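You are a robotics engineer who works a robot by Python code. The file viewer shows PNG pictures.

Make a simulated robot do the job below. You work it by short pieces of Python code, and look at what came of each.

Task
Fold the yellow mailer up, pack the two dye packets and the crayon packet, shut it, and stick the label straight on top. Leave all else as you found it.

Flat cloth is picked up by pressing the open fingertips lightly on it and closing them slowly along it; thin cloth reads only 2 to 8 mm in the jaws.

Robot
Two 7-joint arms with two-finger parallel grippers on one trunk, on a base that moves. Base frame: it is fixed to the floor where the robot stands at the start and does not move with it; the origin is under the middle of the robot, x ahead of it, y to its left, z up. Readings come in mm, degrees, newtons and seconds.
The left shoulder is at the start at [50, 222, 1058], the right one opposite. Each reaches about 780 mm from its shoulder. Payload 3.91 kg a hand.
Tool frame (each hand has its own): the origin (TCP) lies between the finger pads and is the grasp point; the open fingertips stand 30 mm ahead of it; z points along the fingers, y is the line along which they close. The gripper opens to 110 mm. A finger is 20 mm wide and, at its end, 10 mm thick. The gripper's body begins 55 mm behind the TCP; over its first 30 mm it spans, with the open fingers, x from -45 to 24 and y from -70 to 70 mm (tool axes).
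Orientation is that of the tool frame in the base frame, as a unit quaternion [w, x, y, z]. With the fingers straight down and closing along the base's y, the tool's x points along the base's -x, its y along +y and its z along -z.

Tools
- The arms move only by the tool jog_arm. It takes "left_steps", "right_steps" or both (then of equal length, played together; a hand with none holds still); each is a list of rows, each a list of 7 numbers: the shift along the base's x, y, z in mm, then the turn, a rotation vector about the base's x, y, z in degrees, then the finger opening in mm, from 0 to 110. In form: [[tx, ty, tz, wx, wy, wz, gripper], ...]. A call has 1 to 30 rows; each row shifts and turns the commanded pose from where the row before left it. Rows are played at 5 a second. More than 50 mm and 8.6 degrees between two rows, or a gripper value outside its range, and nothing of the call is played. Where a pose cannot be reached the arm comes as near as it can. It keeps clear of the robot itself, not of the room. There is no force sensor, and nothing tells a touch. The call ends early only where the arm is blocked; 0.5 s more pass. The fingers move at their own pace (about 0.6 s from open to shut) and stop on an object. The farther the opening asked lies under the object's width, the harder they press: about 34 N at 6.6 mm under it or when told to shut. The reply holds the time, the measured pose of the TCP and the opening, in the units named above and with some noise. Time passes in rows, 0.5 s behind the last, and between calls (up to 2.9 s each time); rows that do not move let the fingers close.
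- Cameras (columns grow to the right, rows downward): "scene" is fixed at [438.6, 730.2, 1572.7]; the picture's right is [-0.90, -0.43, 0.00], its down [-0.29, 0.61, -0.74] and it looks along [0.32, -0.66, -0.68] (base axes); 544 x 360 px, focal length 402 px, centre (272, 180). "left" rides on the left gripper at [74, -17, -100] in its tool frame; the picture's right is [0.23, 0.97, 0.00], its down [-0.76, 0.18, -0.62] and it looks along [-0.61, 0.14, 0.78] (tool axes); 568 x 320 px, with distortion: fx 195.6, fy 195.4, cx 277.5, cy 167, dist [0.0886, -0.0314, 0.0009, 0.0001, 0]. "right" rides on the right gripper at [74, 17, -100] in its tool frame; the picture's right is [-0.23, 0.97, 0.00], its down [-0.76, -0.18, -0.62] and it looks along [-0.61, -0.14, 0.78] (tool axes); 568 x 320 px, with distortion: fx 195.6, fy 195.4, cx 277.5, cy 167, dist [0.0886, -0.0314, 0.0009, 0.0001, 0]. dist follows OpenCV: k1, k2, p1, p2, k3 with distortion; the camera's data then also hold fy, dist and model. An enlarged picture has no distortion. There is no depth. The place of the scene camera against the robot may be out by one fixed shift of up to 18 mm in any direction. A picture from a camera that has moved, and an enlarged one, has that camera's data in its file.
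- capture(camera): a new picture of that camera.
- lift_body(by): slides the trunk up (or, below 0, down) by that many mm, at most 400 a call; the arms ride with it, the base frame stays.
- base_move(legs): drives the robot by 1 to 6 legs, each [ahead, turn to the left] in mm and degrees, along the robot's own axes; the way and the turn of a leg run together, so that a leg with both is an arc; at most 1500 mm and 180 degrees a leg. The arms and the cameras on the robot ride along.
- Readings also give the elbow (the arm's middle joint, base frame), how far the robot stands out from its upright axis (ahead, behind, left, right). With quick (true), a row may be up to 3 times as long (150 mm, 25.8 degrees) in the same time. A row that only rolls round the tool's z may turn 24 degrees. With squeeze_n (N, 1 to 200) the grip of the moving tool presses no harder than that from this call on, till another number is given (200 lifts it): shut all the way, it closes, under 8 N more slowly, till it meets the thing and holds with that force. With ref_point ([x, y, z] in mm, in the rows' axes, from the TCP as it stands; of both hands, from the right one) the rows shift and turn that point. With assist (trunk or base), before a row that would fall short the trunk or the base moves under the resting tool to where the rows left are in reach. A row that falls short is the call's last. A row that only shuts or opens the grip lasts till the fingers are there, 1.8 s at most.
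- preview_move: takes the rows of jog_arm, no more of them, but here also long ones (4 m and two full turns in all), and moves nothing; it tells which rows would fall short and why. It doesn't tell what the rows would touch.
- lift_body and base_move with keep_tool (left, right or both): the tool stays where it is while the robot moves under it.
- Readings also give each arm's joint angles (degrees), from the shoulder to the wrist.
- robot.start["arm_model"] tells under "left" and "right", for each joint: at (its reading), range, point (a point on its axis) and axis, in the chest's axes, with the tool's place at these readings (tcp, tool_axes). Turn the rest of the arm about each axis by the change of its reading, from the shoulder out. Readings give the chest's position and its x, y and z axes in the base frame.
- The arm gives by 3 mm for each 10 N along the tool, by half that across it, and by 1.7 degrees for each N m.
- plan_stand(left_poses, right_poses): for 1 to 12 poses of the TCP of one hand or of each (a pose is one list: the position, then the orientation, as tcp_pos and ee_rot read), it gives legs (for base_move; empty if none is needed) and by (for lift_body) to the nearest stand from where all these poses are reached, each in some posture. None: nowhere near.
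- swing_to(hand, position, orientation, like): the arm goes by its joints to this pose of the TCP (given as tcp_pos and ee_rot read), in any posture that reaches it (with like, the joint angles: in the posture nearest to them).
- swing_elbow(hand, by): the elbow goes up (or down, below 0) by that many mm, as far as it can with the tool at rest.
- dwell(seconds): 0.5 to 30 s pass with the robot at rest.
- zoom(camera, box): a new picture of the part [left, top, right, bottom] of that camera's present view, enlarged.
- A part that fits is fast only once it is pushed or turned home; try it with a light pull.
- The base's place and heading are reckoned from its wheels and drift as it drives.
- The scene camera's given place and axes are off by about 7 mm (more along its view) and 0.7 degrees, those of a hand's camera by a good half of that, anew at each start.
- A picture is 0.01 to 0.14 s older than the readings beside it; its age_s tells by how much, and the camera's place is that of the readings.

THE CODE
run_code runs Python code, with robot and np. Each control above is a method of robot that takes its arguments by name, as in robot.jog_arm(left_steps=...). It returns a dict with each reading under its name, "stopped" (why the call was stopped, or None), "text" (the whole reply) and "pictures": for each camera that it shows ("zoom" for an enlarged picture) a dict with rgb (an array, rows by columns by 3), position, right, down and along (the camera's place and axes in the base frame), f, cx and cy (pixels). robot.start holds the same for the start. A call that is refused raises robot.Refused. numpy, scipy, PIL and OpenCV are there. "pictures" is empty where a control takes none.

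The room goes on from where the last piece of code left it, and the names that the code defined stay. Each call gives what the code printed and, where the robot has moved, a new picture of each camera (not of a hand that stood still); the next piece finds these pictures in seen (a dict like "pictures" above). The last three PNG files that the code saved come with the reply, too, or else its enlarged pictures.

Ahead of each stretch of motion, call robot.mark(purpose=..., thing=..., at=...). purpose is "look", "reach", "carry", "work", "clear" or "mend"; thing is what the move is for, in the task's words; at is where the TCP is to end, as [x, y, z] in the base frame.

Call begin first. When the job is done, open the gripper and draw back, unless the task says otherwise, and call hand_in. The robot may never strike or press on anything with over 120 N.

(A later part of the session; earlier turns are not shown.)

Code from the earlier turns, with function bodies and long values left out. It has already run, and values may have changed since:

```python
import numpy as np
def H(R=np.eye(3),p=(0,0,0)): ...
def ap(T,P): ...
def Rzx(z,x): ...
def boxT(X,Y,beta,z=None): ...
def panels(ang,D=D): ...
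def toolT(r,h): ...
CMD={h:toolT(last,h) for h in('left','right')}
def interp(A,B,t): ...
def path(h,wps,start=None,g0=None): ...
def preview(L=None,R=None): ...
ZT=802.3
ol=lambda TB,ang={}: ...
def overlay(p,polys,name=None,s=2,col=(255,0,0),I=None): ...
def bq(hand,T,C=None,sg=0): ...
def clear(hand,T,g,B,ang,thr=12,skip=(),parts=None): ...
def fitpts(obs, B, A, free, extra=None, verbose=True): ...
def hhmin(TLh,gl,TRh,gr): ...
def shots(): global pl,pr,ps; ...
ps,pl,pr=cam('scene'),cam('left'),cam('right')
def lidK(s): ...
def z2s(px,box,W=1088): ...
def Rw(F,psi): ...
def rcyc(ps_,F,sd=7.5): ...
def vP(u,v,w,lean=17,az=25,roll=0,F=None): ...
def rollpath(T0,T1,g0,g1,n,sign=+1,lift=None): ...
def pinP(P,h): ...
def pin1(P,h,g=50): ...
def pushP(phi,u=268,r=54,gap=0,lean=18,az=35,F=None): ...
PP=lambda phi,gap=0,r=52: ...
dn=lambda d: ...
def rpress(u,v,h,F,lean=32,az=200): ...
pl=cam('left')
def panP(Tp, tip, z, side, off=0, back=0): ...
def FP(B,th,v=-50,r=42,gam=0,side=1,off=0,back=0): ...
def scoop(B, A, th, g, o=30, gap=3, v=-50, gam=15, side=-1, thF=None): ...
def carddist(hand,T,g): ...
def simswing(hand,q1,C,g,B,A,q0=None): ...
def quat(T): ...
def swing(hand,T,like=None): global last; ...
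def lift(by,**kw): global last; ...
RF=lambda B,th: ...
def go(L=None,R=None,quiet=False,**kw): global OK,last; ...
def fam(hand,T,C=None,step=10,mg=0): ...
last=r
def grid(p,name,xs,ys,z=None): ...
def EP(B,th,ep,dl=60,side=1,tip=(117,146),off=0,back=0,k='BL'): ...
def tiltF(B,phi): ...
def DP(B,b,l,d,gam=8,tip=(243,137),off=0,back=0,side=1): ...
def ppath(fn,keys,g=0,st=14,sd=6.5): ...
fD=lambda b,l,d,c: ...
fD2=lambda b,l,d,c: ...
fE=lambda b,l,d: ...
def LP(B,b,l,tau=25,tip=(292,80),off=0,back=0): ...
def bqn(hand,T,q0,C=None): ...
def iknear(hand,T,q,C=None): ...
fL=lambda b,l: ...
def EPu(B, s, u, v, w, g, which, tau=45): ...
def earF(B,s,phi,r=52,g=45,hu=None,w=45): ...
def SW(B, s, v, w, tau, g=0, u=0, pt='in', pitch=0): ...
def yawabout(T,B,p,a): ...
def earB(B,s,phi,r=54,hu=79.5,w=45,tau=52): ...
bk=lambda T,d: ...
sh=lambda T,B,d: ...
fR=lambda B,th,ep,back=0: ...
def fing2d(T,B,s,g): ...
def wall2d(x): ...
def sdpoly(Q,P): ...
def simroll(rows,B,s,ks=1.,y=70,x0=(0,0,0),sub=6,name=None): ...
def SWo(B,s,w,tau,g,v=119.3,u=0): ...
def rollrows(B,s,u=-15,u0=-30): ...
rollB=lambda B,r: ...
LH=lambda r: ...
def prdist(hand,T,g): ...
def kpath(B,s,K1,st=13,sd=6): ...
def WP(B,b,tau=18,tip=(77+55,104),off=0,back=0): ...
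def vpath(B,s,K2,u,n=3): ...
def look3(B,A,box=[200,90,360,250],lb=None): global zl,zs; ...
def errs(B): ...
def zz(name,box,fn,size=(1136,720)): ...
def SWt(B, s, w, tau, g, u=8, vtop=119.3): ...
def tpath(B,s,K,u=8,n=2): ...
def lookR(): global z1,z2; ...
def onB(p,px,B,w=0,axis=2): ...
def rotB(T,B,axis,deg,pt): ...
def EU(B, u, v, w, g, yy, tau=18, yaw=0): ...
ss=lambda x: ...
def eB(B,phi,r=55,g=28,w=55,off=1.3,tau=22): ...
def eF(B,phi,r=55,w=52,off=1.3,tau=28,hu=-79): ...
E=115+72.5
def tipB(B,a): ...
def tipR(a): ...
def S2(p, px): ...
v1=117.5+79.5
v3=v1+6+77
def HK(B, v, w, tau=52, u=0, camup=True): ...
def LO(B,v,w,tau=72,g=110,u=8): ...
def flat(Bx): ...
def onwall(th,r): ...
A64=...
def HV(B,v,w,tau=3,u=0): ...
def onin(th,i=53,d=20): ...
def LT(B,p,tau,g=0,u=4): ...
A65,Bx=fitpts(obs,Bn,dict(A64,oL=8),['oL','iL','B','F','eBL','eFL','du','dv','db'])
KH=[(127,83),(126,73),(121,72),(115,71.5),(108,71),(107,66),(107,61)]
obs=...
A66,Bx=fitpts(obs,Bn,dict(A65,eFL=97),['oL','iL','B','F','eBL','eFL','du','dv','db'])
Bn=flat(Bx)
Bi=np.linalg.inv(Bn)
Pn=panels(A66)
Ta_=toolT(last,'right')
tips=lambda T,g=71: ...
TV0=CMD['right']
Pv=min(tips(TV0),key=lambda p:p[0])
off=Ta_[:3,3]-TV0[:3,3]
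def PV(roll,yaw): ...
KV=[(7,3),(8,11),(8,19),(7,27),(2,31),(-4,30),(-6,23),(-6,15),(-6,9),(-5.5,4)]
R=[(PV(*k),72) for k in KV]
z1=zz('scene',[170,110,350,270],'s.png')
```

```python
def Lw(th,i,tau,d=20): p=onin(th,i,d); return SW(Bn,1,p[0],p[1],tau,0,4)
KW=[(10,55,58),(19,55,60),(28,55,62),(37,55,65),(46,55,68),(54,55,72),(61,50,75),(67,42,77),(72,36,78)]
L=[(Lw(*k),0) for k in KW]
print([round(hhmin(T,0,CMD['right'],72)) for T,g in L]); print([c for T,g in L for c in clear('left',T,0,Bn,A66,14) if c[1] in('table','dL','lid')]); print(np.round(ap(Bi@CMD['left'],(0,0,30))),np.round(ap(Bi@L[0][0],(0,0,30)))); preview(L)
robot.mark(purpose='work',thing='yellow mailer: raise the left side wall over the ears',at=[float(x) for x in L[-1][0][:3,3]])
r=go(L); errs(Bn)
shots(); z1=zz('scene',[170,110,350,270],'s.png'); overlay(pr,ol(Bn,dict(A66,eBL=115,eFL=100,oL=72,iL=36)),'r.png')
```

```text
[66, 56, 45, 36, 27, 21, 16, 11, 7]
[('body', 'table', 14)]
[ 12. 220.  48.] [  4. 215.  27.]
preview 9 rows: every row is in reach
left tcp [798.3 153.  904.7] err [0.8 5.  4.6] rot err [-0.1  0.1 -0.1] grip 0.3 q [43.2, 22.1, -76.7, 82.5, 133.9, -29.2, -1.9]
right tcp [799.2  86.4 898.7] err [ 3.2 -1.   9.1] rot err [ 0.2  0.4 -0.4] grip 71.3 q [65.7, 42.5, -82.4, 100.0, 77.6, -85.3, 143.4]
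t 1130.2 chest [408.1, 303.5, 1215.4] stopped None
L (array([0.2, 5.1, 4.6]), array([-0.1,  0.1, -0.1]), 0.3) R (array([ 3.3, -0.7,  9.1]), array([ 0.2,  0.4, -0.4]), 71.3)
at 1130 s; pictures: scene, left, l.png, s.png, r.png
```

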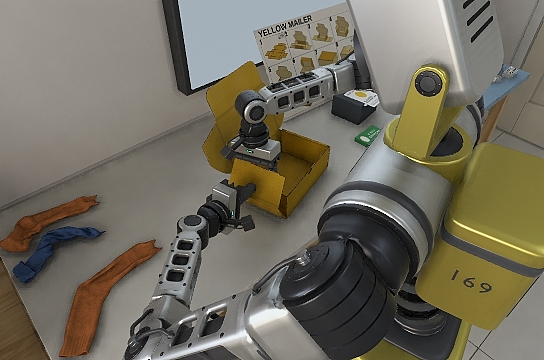

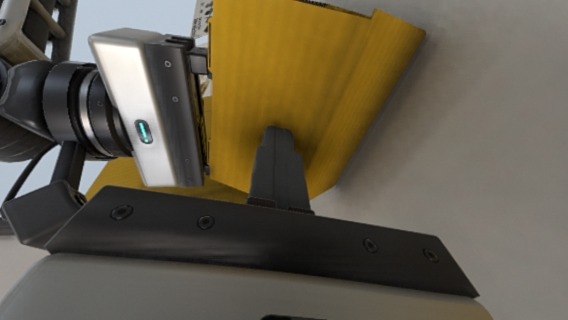

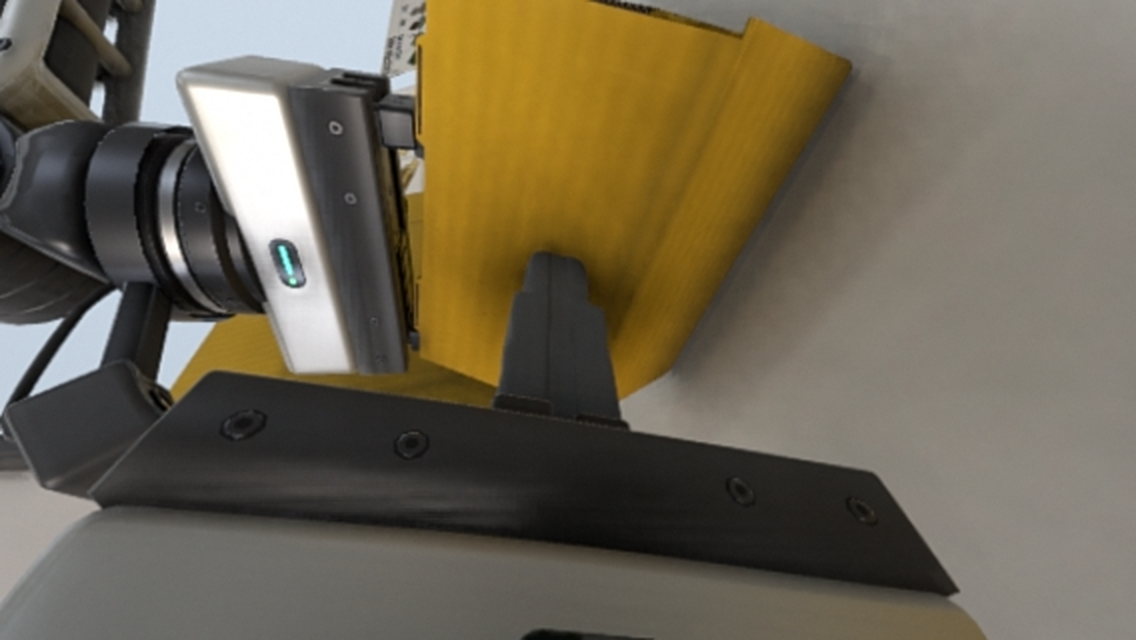

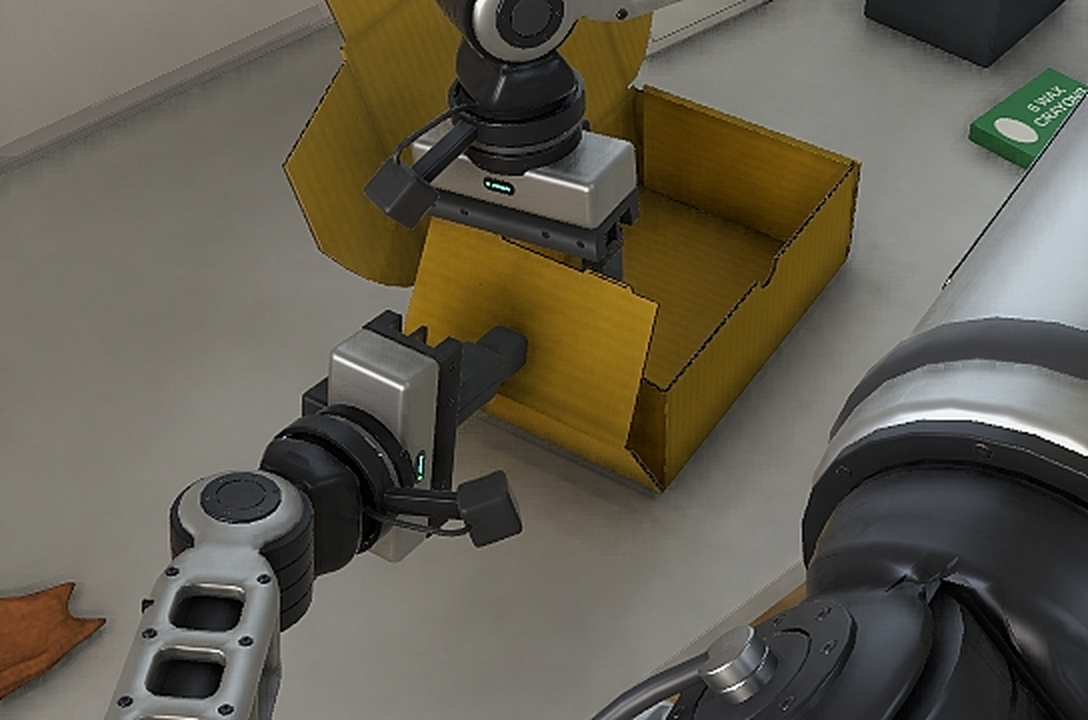

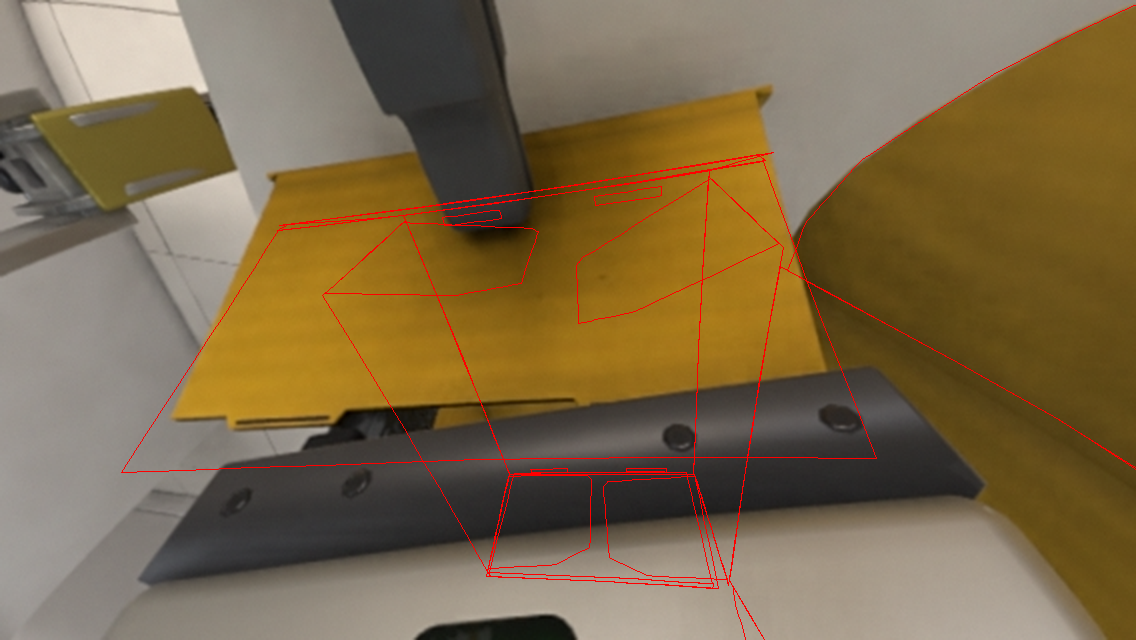

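```python
R=[(PV(*k),72) for k in [(0,4),(6,4),(6.5,4)]]
L=[(Lw(67,42,77),0),(Lw(70,40,77),0),(Lw(73,38,77),0)]
print([round(hhmin(a,0,b,72)) for (a,_),(b,_) in zip(L,R)])
r=go(L,R); errs(Bn)
shots(); z1=zz('scene',[170,110,350,270],'s.png'); overlay(pr,ol(Bn,dict(A66,eBL=90,eFL=100,oL=70,iL=40)),'r.png')
```

```text
[14, 15, 11]
left tcp [797.9 150.9 905.7] err [0.6 5.4 4.9] rot err [-0.5  0.1 -0. ] grip 0.3 q [44.1, 22.0, -77.5, 82.9, 133.0, -28.4, -0.2]
right tcp [792.4  87.8 906.4] err [2.7 0.2 8.4] rot err [ 0.2  0.4 -0.7] grip 71.3 q [64.2, 47.9, -82.5, 111.7, 66.2, -79.6, 150.7]
t 1131.1 chest [407.7, 303.7, 1215.4] stopped None
L (array([0. , 5.4, 4.9]), array([-0.5,  0.1, -0. ]), 0.3) R (array([2.7, 0.4, 8.4]), array([ 0.1,  0.4, -0.7]), 71.3)
at 1131 s; pictures: scene, right, l.png, s.png, r.png
```

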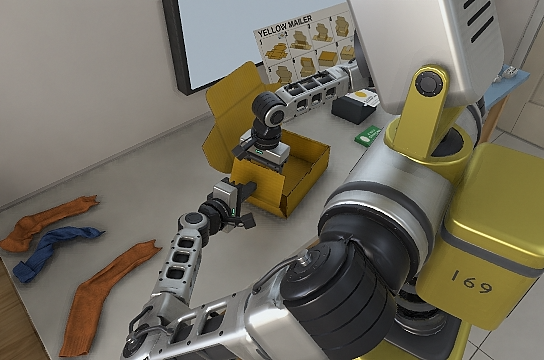

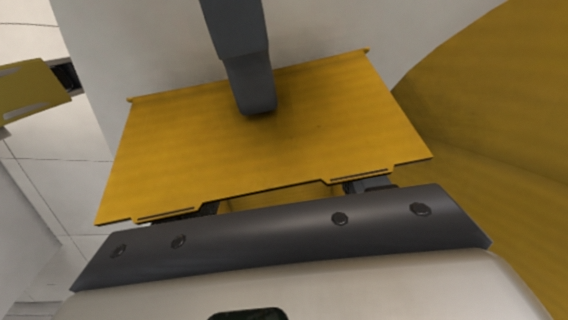

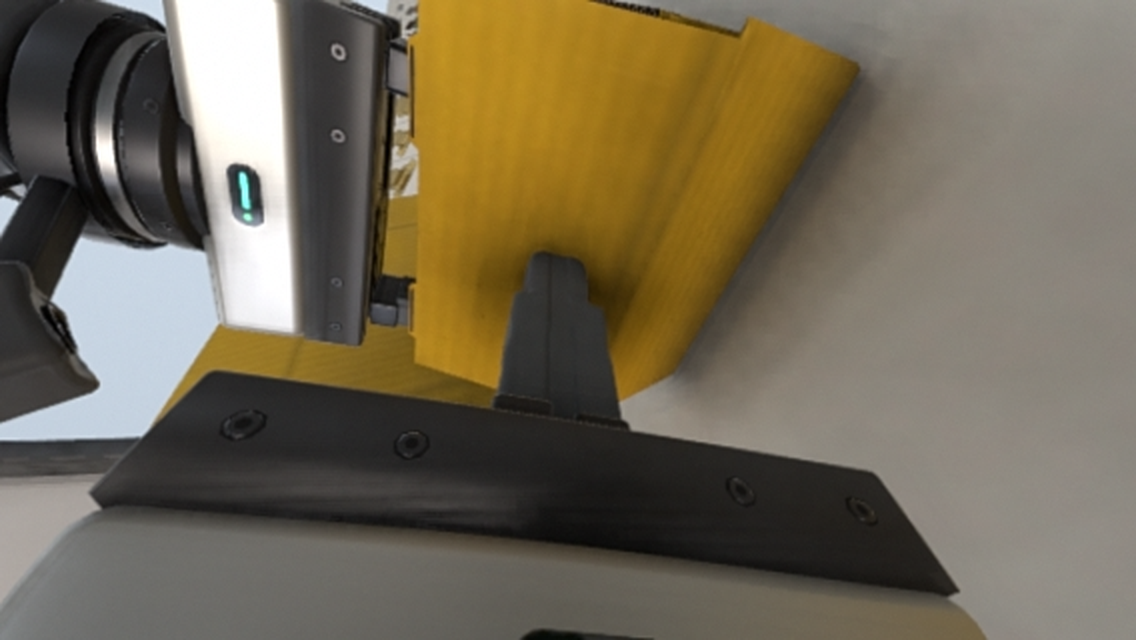

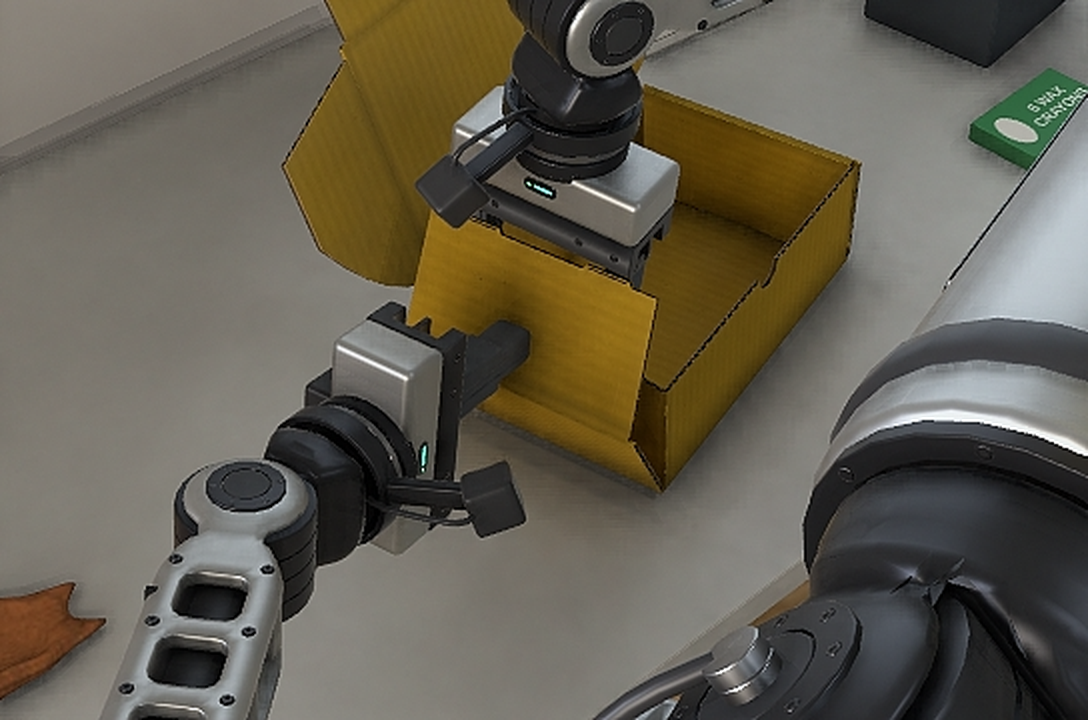

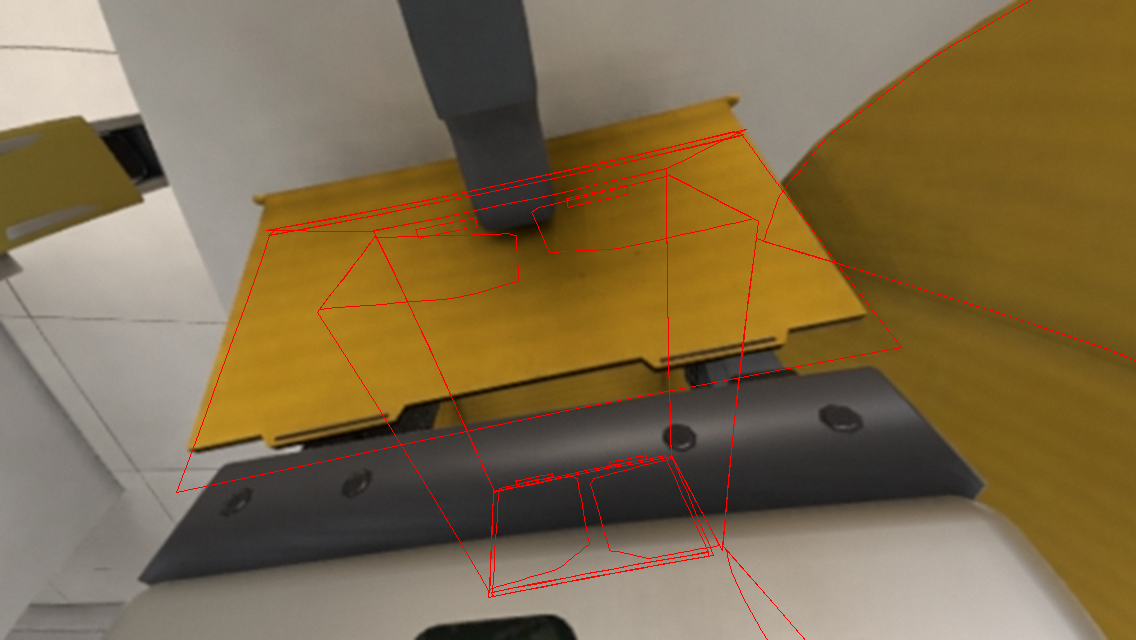

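```python
TLc=CMD['left']
def Lp(v,w,tau): return SW(Bn,1,v,w,tau,0,4)
print(np.round(onin(73,38)), np.round(onin(52,50,32)),np.round(onin(45,52,32)))
L=[(sh(TLc,Bn,[0,1,9]),0),(sh(TLc,Bn,[0,9,8]),0),(Lp(*onin(55,50,32),74),0),(Lp(*onin(48,52,32),72),0)]
R=[(PV(6.5,4),72)]*3+[(PV(6.5,9),72),(PV(3,9),72),(sh(PV(-0.5,9),Bn,[0,0,-2]),72),(sh(PV(-1.5,9),Bn,[0,0,-3]),72)]
r=go(L,R); errs(Bn)
shots(); z1=zz('scene',[170,110,350,270],'s.png'); overlay(pr,ol(Bn,dict(A66,B=90,eBL=89,eFL=100,oL=48,iL=52)),'r.png')
```

```text
[135. 101.] [162. 100.] [173.  94.]
left tcp [800.5 178.  900. ] err [-0.3 -1.   1. ] rot err [-0.2 -0.4 -0. ] grip 0.3 q [49.0, 27.0, -83.3, 86.6, 131.8, -26.4, 4.3]
right tcp [794.7  94.4 906. ] err [ 0.4  3.3 16.5] rot err [ 0.4 -2.8  0.5] grip 70.4 q [65.1, 44.7, -82.5, 106.8, 71.4, -82.0, 142.3]
t 1133.7 chest [405.8, 303.2, 1215.7] stopped None
L (array([-0.2, -1. ,  1. ]), array([-0.1, -0.4, -0. ]), 0.3) R (array([ 0.1,  3.3, 16.5]), array([ 0.7, -2.7,  0.5]), 70.4)
at 1134 s; pictures: scene, right, left, l.png, s.png, r.png
```

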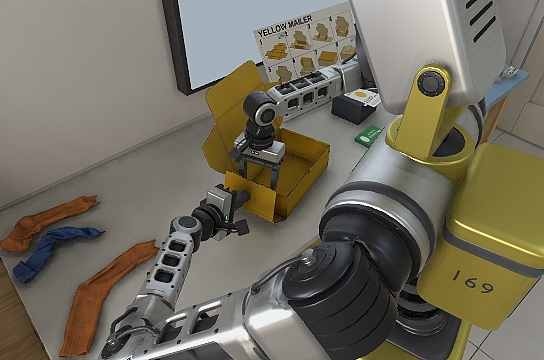

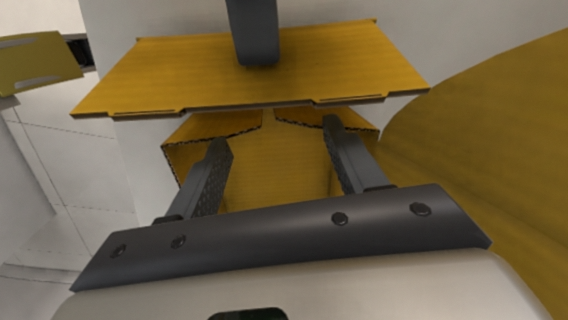

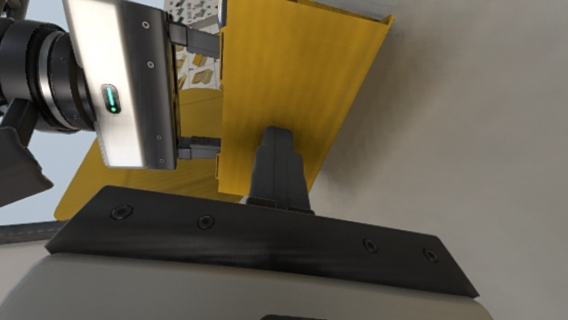

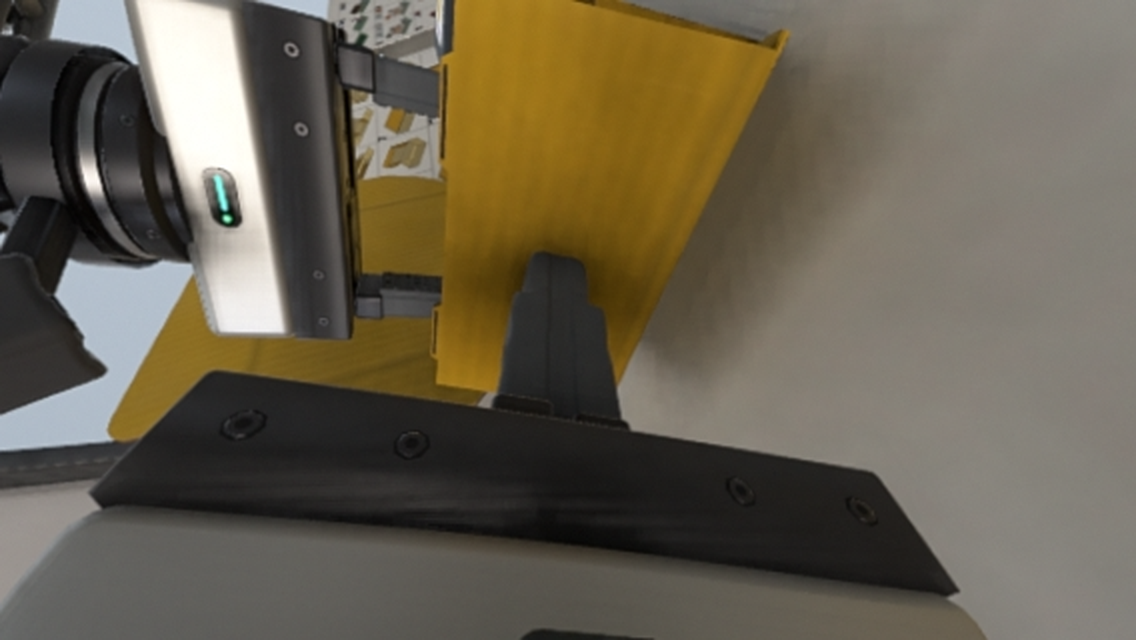

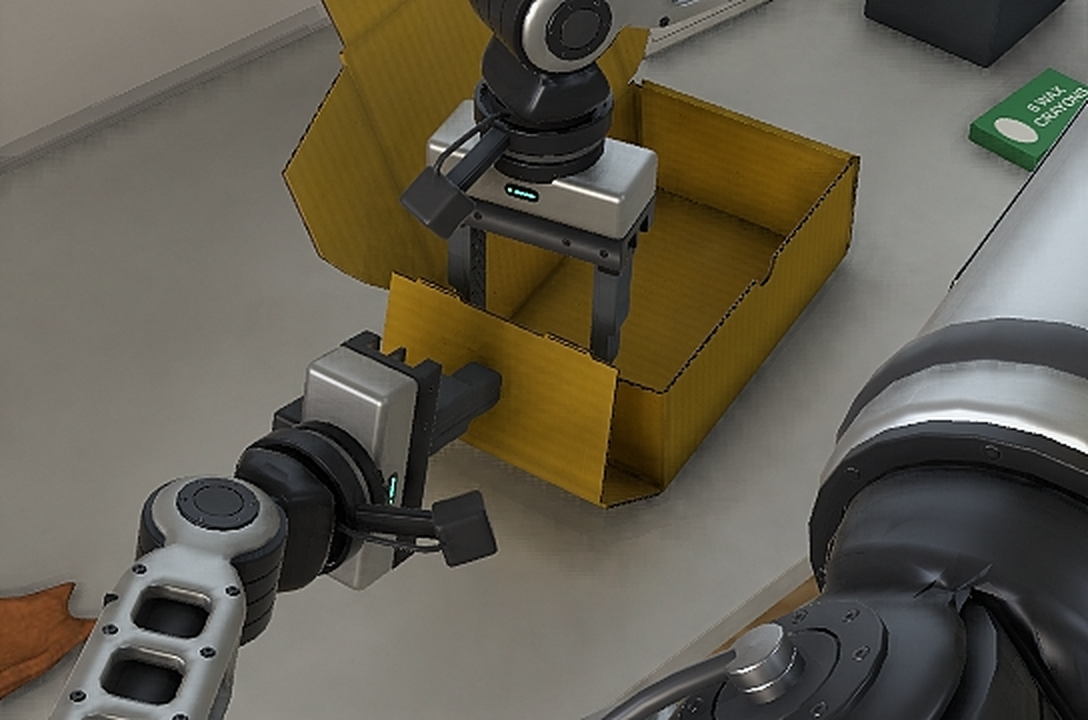

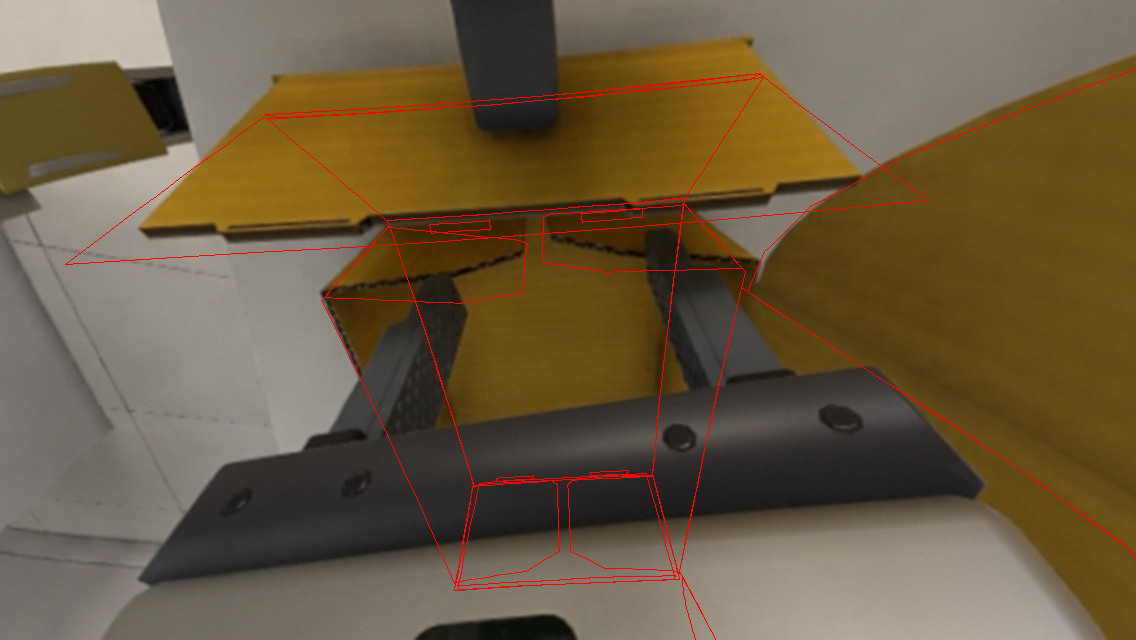

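```python
obs=[(z1,(607,508),'oL',(-77.5,v1)),(z1,(664,491),'base',(-77,117.5)),(z1,(665,393),'F',(-154.5,115)),(z1,(858,158),'F',(-154.5,-115)),(z1,(850,245),'base',(-77,-117.5)),
(z1,(617,370),'iL',(-71,v3)),(z1,(393,272),'iL',(71,v3)),(z1,(632,84),'B',(155.5,-115)),
(pr,(274,77),'oL',(-77.5,v1)),(pr,(751,38),'oL',(77.5,v1)),(pr,(323,295),'F',(-154.5,115)),(pr,(757,261),'B',(155.5,115)),(pr,(522,252),'eFL',(-137,E)),(pr,(552,236),'eBL',(137,E)),(pr,(140,231),'iL',(-71,v3)),(pr,(862,181),'iL',(71,v3)),(pr,(385,222),'base',(-77,115))]
A67,Bx=fitpts(obs,Bn,dict(A66,oL=38,eFL=87,eBL=80),['oL','iL','B','F','eBL','eFL','du','dv','db','rx','ry','dw'])
print(tips(toolT(last,'right')))
z2=zz('right',[240,80,420,180],'a.png'); z3=zz('scene',[262,112,322,152],'b.png')
```

```text
{'oL': 39.1, 'iL': 70.2, 'B': 85.5, 'F': 90.6, 'eBL': 81.0, 'eFL': 87.3, 'du': -1.6, 'dv': 0.6, 'db': -0.3, 'rx': -1.6, 'ry': 0.4, 'dw': 1.7} res [-0. -6.  1. -3. -1. -2. -3.  1. -0.  5.  1. -3.  1. -1.  4. -4. -3.  0.  1.  1. -0. -5. -0. -0. -2.  0.  1.  0.  1. -1. -2. -3.  2.  1.]
[array([ 47.2, 122.7,  74.4]), array([-32.9, 110.8,  72.5])]
at 1134 s; pictures: a.png, b.png
```

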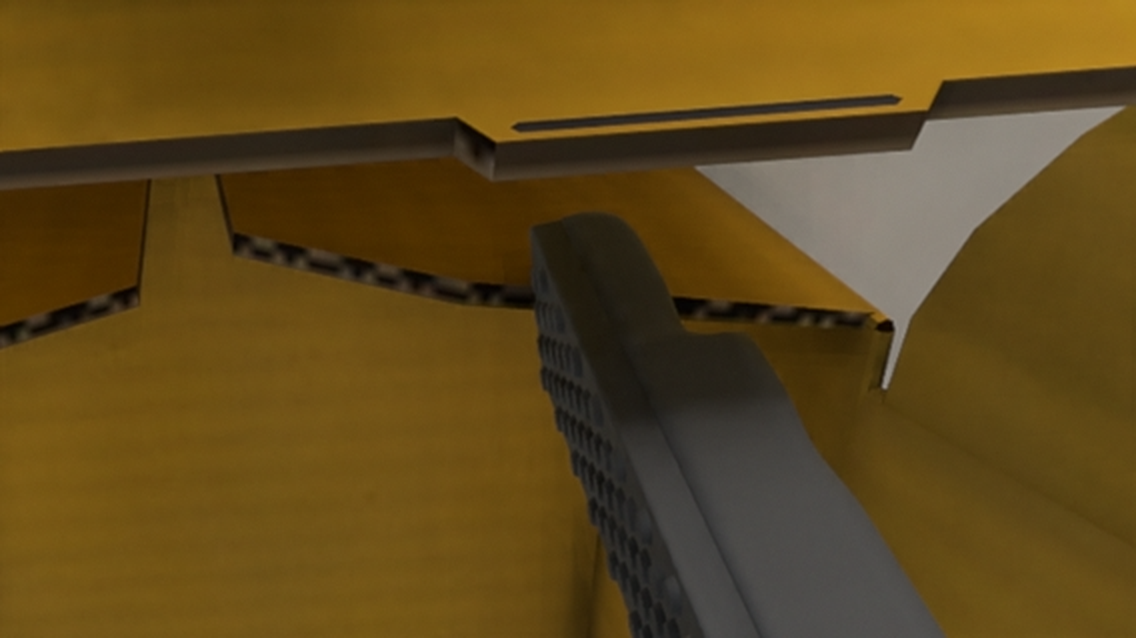

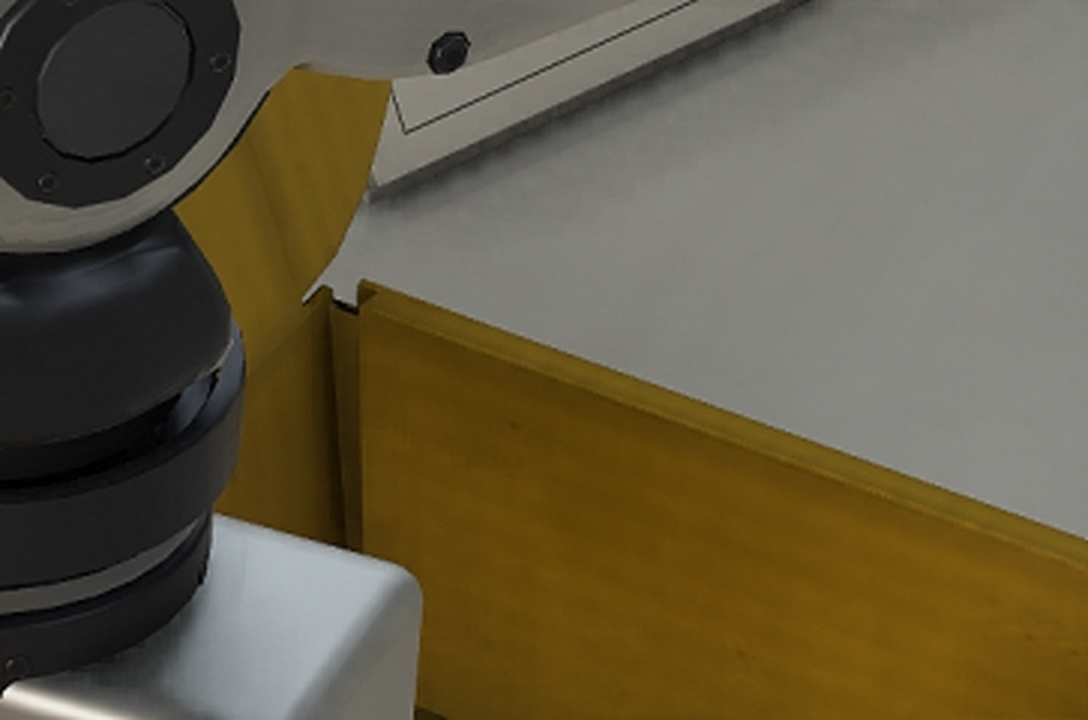

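```python
R=[(sh(PV(-1.0,k),Bn,[0,0,-2]),72) for k in (6,3,0.5)]
r=go(None,R); errs(Bn); print(tips(toolT(last,'right')))
shots(); z1=zz('scene',[170,110,350,270],'s.png'); overlay(pr,ol(Bn,dict(A67,B=90,eBL=92)),'r.png'); z3=zz('scene',[262,112,322,152],'b.png')
```

```text
left tcp [800.7 178.1 900.3] err [-0.1 -0.9  1.3] rot err [-0.2 -0.4  0.1] grip 0.3 q [48.9, 27.0, -83.2, 86.6, 131.8, -26.4, 4.3]
right tcp [792.   89.7 904.6] err [-1.6  4.7 13.7] rot err [ 0.6 -2.4  1.1] grip 69.7 q [65.2, 45.9, -83.0, 107.7, 71.3, -81.0, 149.9]
t 1134.5 chest [405.6, 303.4, 1216.1] stopped None
L (array([ 0. , -0.9,  1.3]), array([-0.1, -0.4,  0.1]), 0.3) R (array([-2. ,  4.5, 13.7]), array([ 0.8, -2.3,  1.1]), 69.7)
[array([ 45.6, 112.4,  73. ]), array([-35.3, 111.6,  71.1])]
at 1135 s; pictures: scene, right, s.png, r.png, b.png
```

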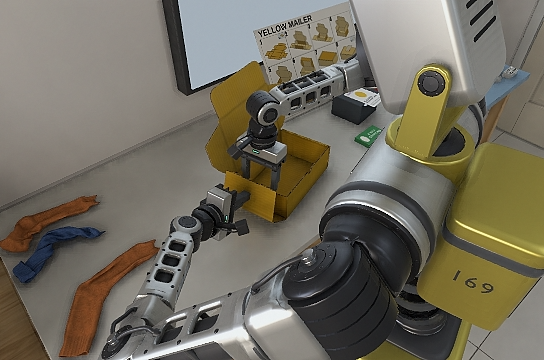

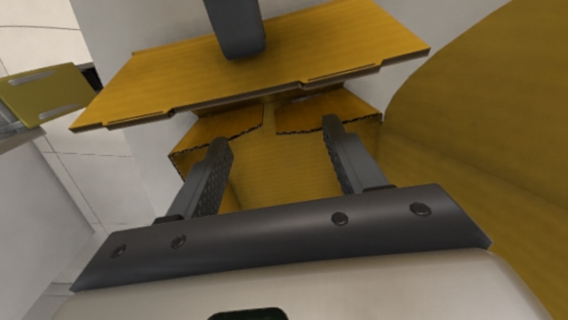

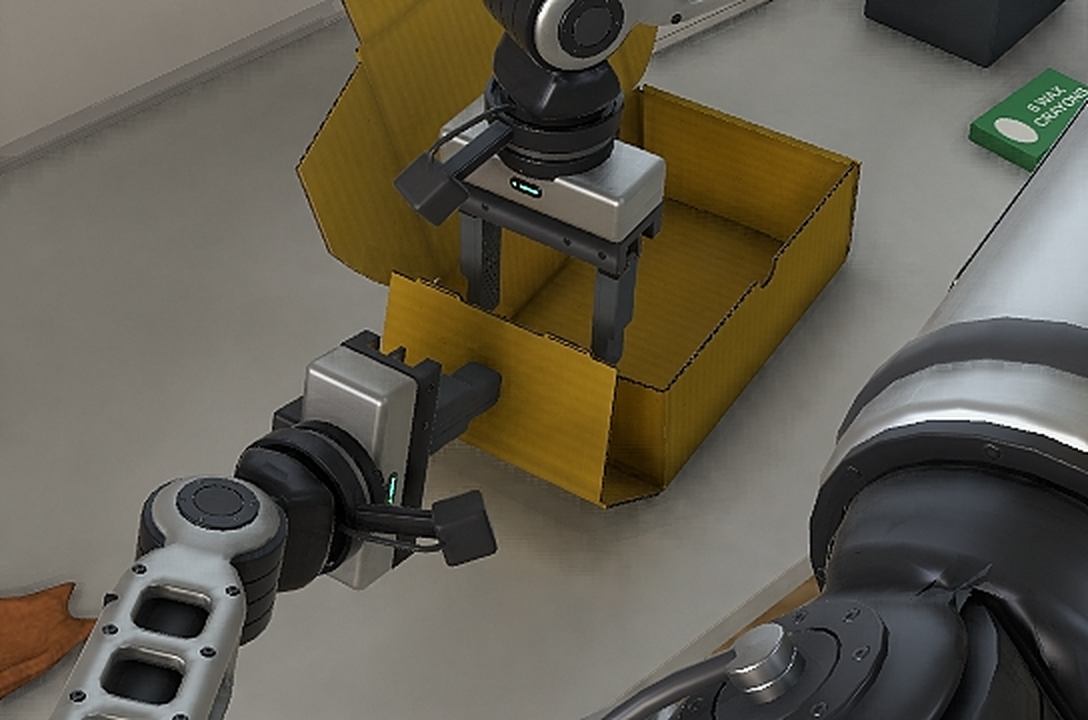

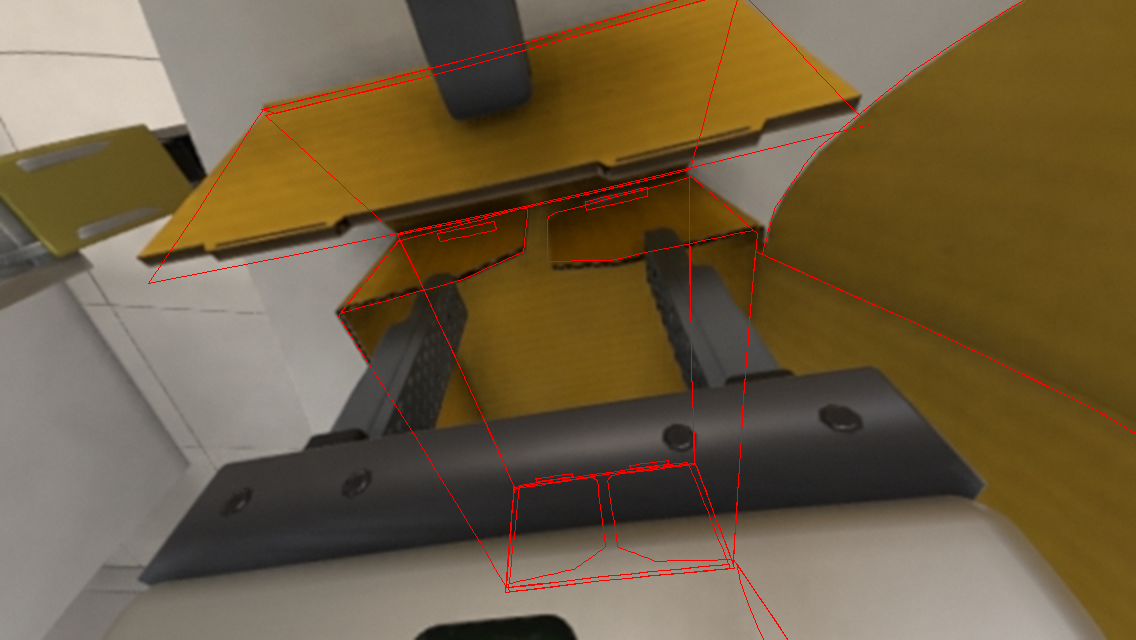

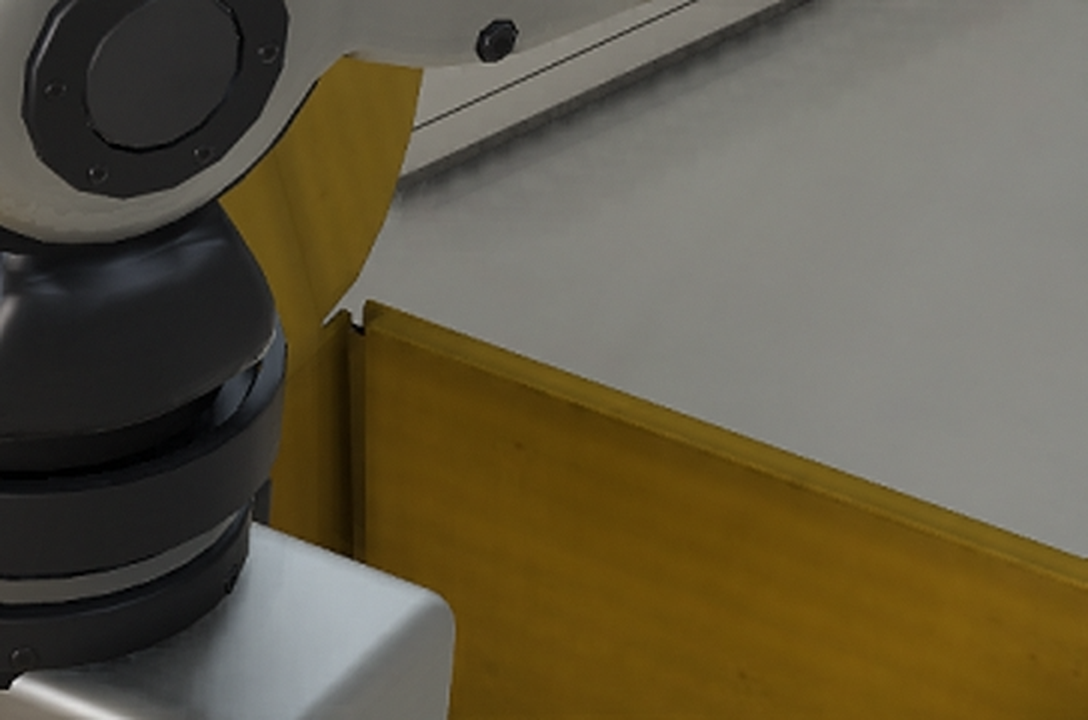

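```python
def FW(B,v=-60,w=25,f=90,du=0):
    return B@H(Rzx(np.array([0,0,-1.]),np.array([0,1.,0])),np.array([-77+du,v,w+30.]))
Bg=boxT(700,362,14,ZT+1.3); qR=last['right_joint angles']
for B_ in (Bn,Bg):
    for v_ in (-75,-45): print(v_,bqn('right',FW(B_,v_),qR))
Bg2=boxT(705,350,5,ZT+1.3); print(bqn('right',FW(Bg2,-65),qR))
for B_ in (Bn,Bg,Bg2):
    print([bq('left',T,sg=-1) for T in (SW(B_,1,179,93,66,32,8),SW(B_,1,98,103,70,52,8),SWo(B_,1,40,18,36,u=8),SWt(B_,1,11,-8,41),SWt(B_,1,5,0,8.5))])
for T,g in [(SW(Bg,1,98,103,70,52,8),52),(SWo(Bg,1,48,35,46,u=8),46),(SWt(Bg,1,11,-8,41),41)]: print(round(hhmin(T,g,FW(Bg,-65),3)))
```

```text
-75 (29, [82, 76, -116, 114, 73, -60, 132])
-45 (27, [77, 73, -111, 117, 70, -63, 138])
-75 (23, [46, 65, -76, 121, 61, -77, 148])
-45 (23, [30, 56, -57, 121, 55, -89, 148])
(21, [19, 56, -44, 122, 52, -91, 151])
[(36, [53, 29, -88, 87, 128, -26, 11]), (34, [51, 16, -87, 77, 130, -23, 8]), (15, [70, -8, -96, 66, 78, -62, 75]), None, (0, [63, -22, -92, 42, 67, -78, 69])]
[(34, [46, 40, -77, 87, 130, -41, 2]), (35, [46, 28, -77, 82, 128, -36, 3]), (27, [87, 5, -118, 83, 96, -44, 74]), (13, [67, -9, -96, 61, 69, -85, 72]), (21, [63, -2, -91, 69, 65, -81, 71])]
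[(30, [53, 29, -77, 69, 134, -56, -5]), (31, [50, 19, -77, 66, 133, -51, -4]), (25, [80, 3, -108, 72, 96, -54, 56]), (9, [67, -14, -95, 52, 67, -84, 59]), (16, [63, -7, -89, 59, 65, -80, 57])]
88
67
16
at 1135 s; pictures: none, as the robot has not moved
```

```python
TLc=CMD['left']
L=path('left',[(sh(TLc,Bn,[0,30,-10]),0,12),(sh(TLc,Bn,[0,62,-14]),0,18)])
Tn=toolT(last,'right'); Tu=sh(Tn,Bn,[0,-4,30]); Tf=FW(Bn,-80,92)
R=[(CMD['right'],72)]*4+[(interp(CMD['right'],Tn,0.6),72),(sh(Tn,Bn,[0,0,3]),72)]+path('right',[(Tu,66,28),(Tf,30,42)],start=sh(Tn,Bn,[0,0,3]),g0=72)
print([clear('right',T,g,Bn,dict(A67,B=90,oL=28,iL=55),12) for T,g in R[6:]])
robot.mark(purpose='reach',thing='yellow mailer: front wall, to hold the box',at=[float(x) for x in Tf[:3,3]])
r=go(L,R); errs(Bn)
shots(); z1=zz('scene',[170,110,350,270],'s.png'); overlay(pr,ol(Bn,dict(A67,B=90,oL=28,iL=55)),'r.png'); overlay(pl,ol(Bn,dict(A67,B=90,oL=28,iL=55)),'l.png')
```

```text
[[], [], [], [], [], []]
left tcp [806.5 238.8 884.2] err [-0.7 -1.8 -0.8] rot err [-0.2 -0.1  0.1] grip 0.3 q [43.1, 35.5, -77.0, 88.6, 133.7, -33.5, -2.0]
right tcp [691.2 -93.6 925.5] err [-0.1 -2.7  0.9] rot err [-0.1  0.2 -0.1] grip 29.7 q [59.6, 83.6, -78.8, 120.4, 77.2, -75.5, 127.4]
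t 1138.1 chest [409.5, 301.6, 1215.8] stopped None
L (array([-0.5, -1.9, -0.8]), array([-0.1, -0.1,  0.1]), 0.3) R (array([ 0.2, -2.7,  0.9]), array([-0.1,  0.2, -0.1]), 29.7)
at 1138 s; pictures: scene, right, left, s.png, r.png, l.png
```

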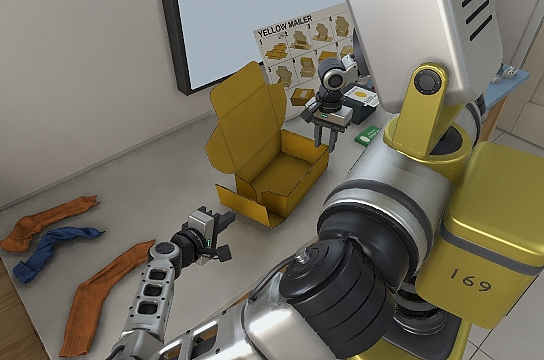

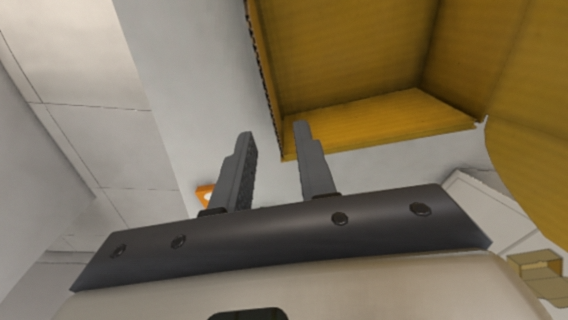

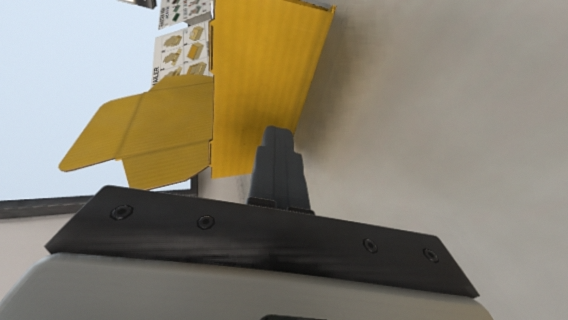

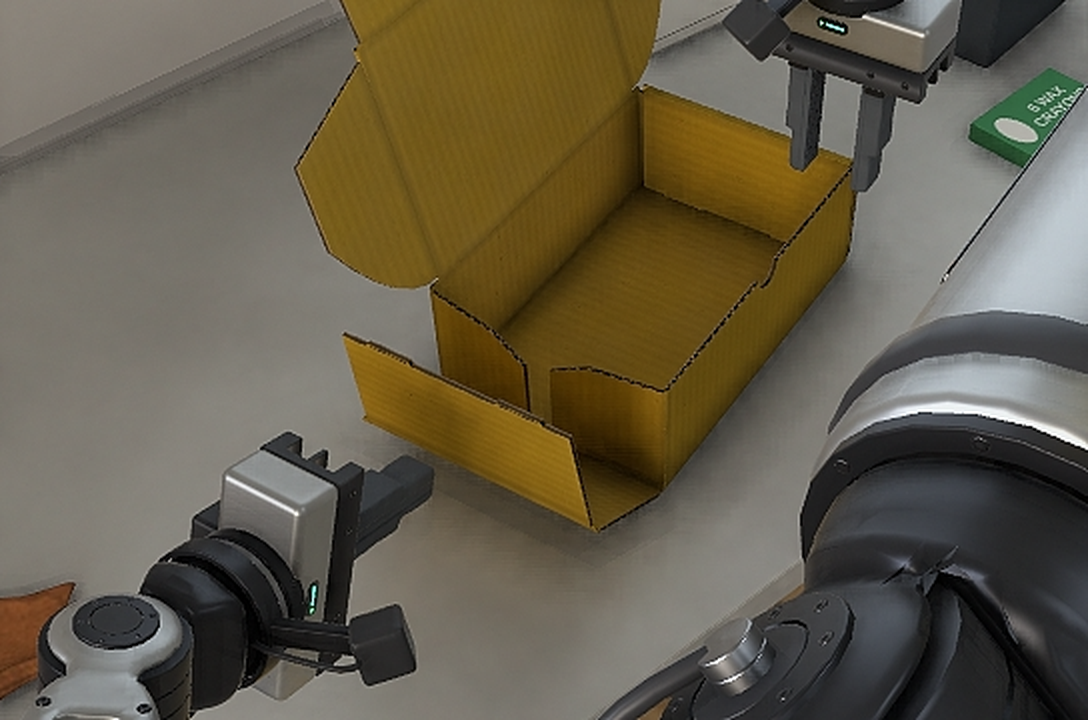

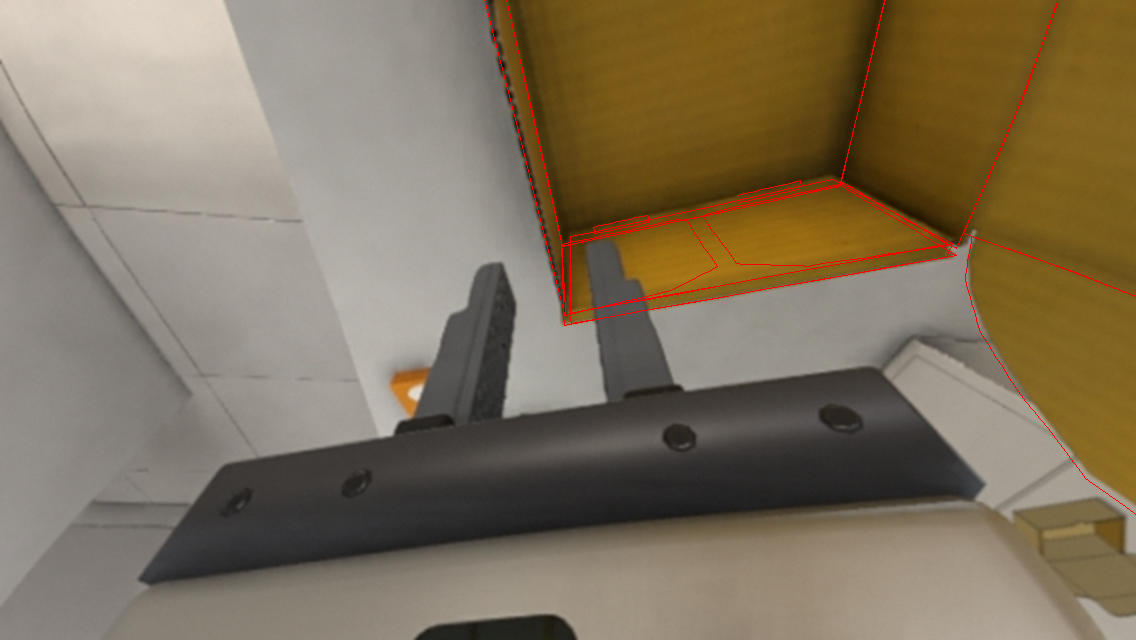

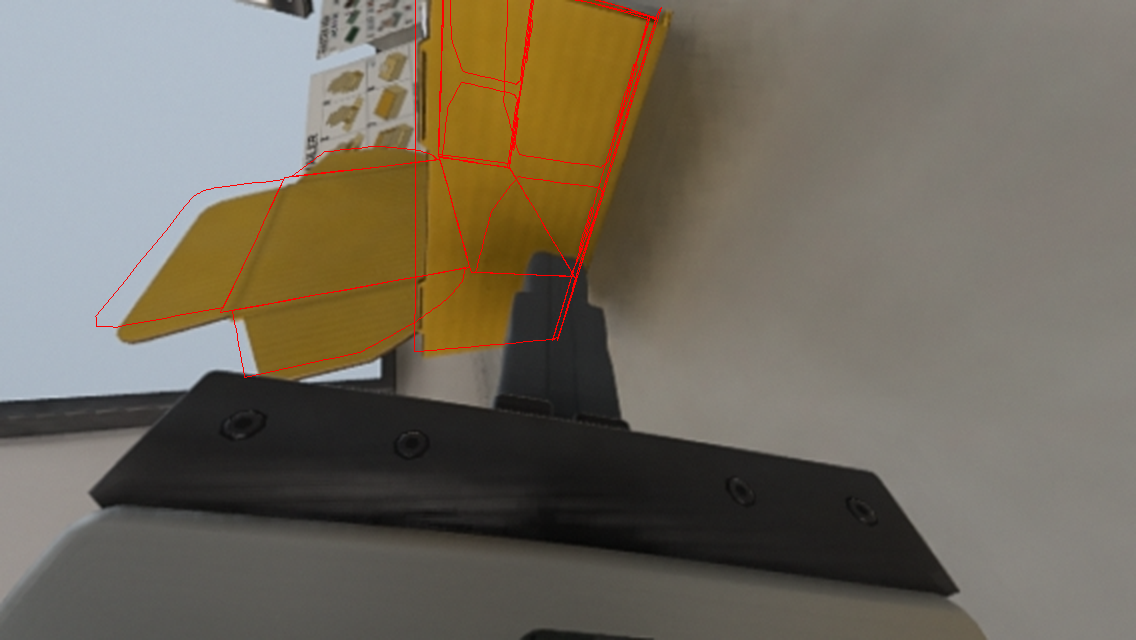

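```python
obs=[(z1,(597,531),'oL',(-77.5,v1)),(z1,(663,492),'base',(-77,117.5)),(z1,(667,391),'F',(-154.5,115)),(z1,(849,250),'base',(-77,-117.5)),(z1,(431,290),'B',(155.5,115)),
(z1,(571,436),'iL',(-71,v3)),(z1,(344,333),'iL',(71,v3)),(z1,(552,370),'eFL',(-137,E)),(z1,(523,363),'eBL',(137,E)),
(pl,(671,14),'oL',(-77.5,v1)),(pl,(424,355),'iL',(71,v3)),(pr,(565,324),'oR',(-77.5,-v1)),(pr,(953,255),'oR',(77.5,-v1))]
A68,Bx=fitpts(obs,Bn,dict(A67,oL=26,iL=55,B=90),['oL','iL','B','F','eBL','eFL','du','dv','db'])
Bn=flat(Bx); Bi=np.linalg.inv(Bn)
Tg=FW(Bn,-80,25); Bg=boxT(700,360,15,ZT+1.3)
R=path('right',[(FW(Bn,-80,88),30,20),(Tg,26,32)])+[(Tg,0)]
n0=len(R); Tg2=FW(Bg,-80,25)
R+=[(sh(interp(Tg,Tg2,s_),Bn,[0,0,-0.5]),0) for s_ in (0.15,0.4,0.65,0.88,1)]+[(sh(Tg2,Bg,[0,0,-2.5]),0)]
KL4=[(232,88,68,58,8),(185,96,69,60,8),(160,103,70,60,8),(140,108,70,57,8),(124,110,70,52,8)]
L=[(interp(CMD['left'],SW(Bg,1,*KL4[0]),s_),58*s_) for s_ in np.linspace(0,1,len(R)-1)[1:]]
preview(L,R)
robot.mark(purpose='carry',thing='yellow mailer: back to the middle of the table',at=[float(x) for x in Tg2[:3,3]])
r=go(L,R); Bn=Bg; Bi=np.linalg.inv(Bn); errs(Bn)
shots(); z1=zz('scene',[150,130,330,290],'s.png'); overlay(pr,ol(Bn,A68),'r.png'); overlay(pl,ol(Bn,A68),'l.png')
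```

```text
{'oL': 25.1, 'iL': 57.0, 'B': 87.2, 'F': 89.3, 'eBL': 78.0, 'eFL': 82.9, 'du': -0.2, 'dv': 0.2, 'db': -0.2} res [-0. -2.  0. -7.  2. -3. -1.  5.  2. -6. -0.  0.  0. -1. -1. -1. -0. -0.  1. -1.  1.  1. -3. -3.  1. -2.]
preview 10 rows: every row is in reach
left tcp [827.6 341.8 866.2] err [0.1 1.2 0.5] rot err [-0.4  0.1  0.2] grip 58.1 q [40.8, 45.6, -72.5, 84.6, 137.7, -46.6, -9.8]
right tcp [699.7  -4.1 863.9] err [ 1.6 -3.9  8.8] rot err [-0.8 -0.7  0.1] grip 2.7 q [55.6, 67.3, -85.7, 121.6, 62.8, -74.2, 148.2]
t 1141.2 chest [407.9, 302.6, 1215.8] stopped None
L (array([-0.1,  1.2,  0.5]), array([-0.4,  0. ,  0.2]), 58.1) R (array([ 2.1, -3.7,  8.8]), array([-0.7, -0.8,  0.1]), 2.7)
at 1141 s; pictures: scene, right, left, s.png, r.png, l.png
```

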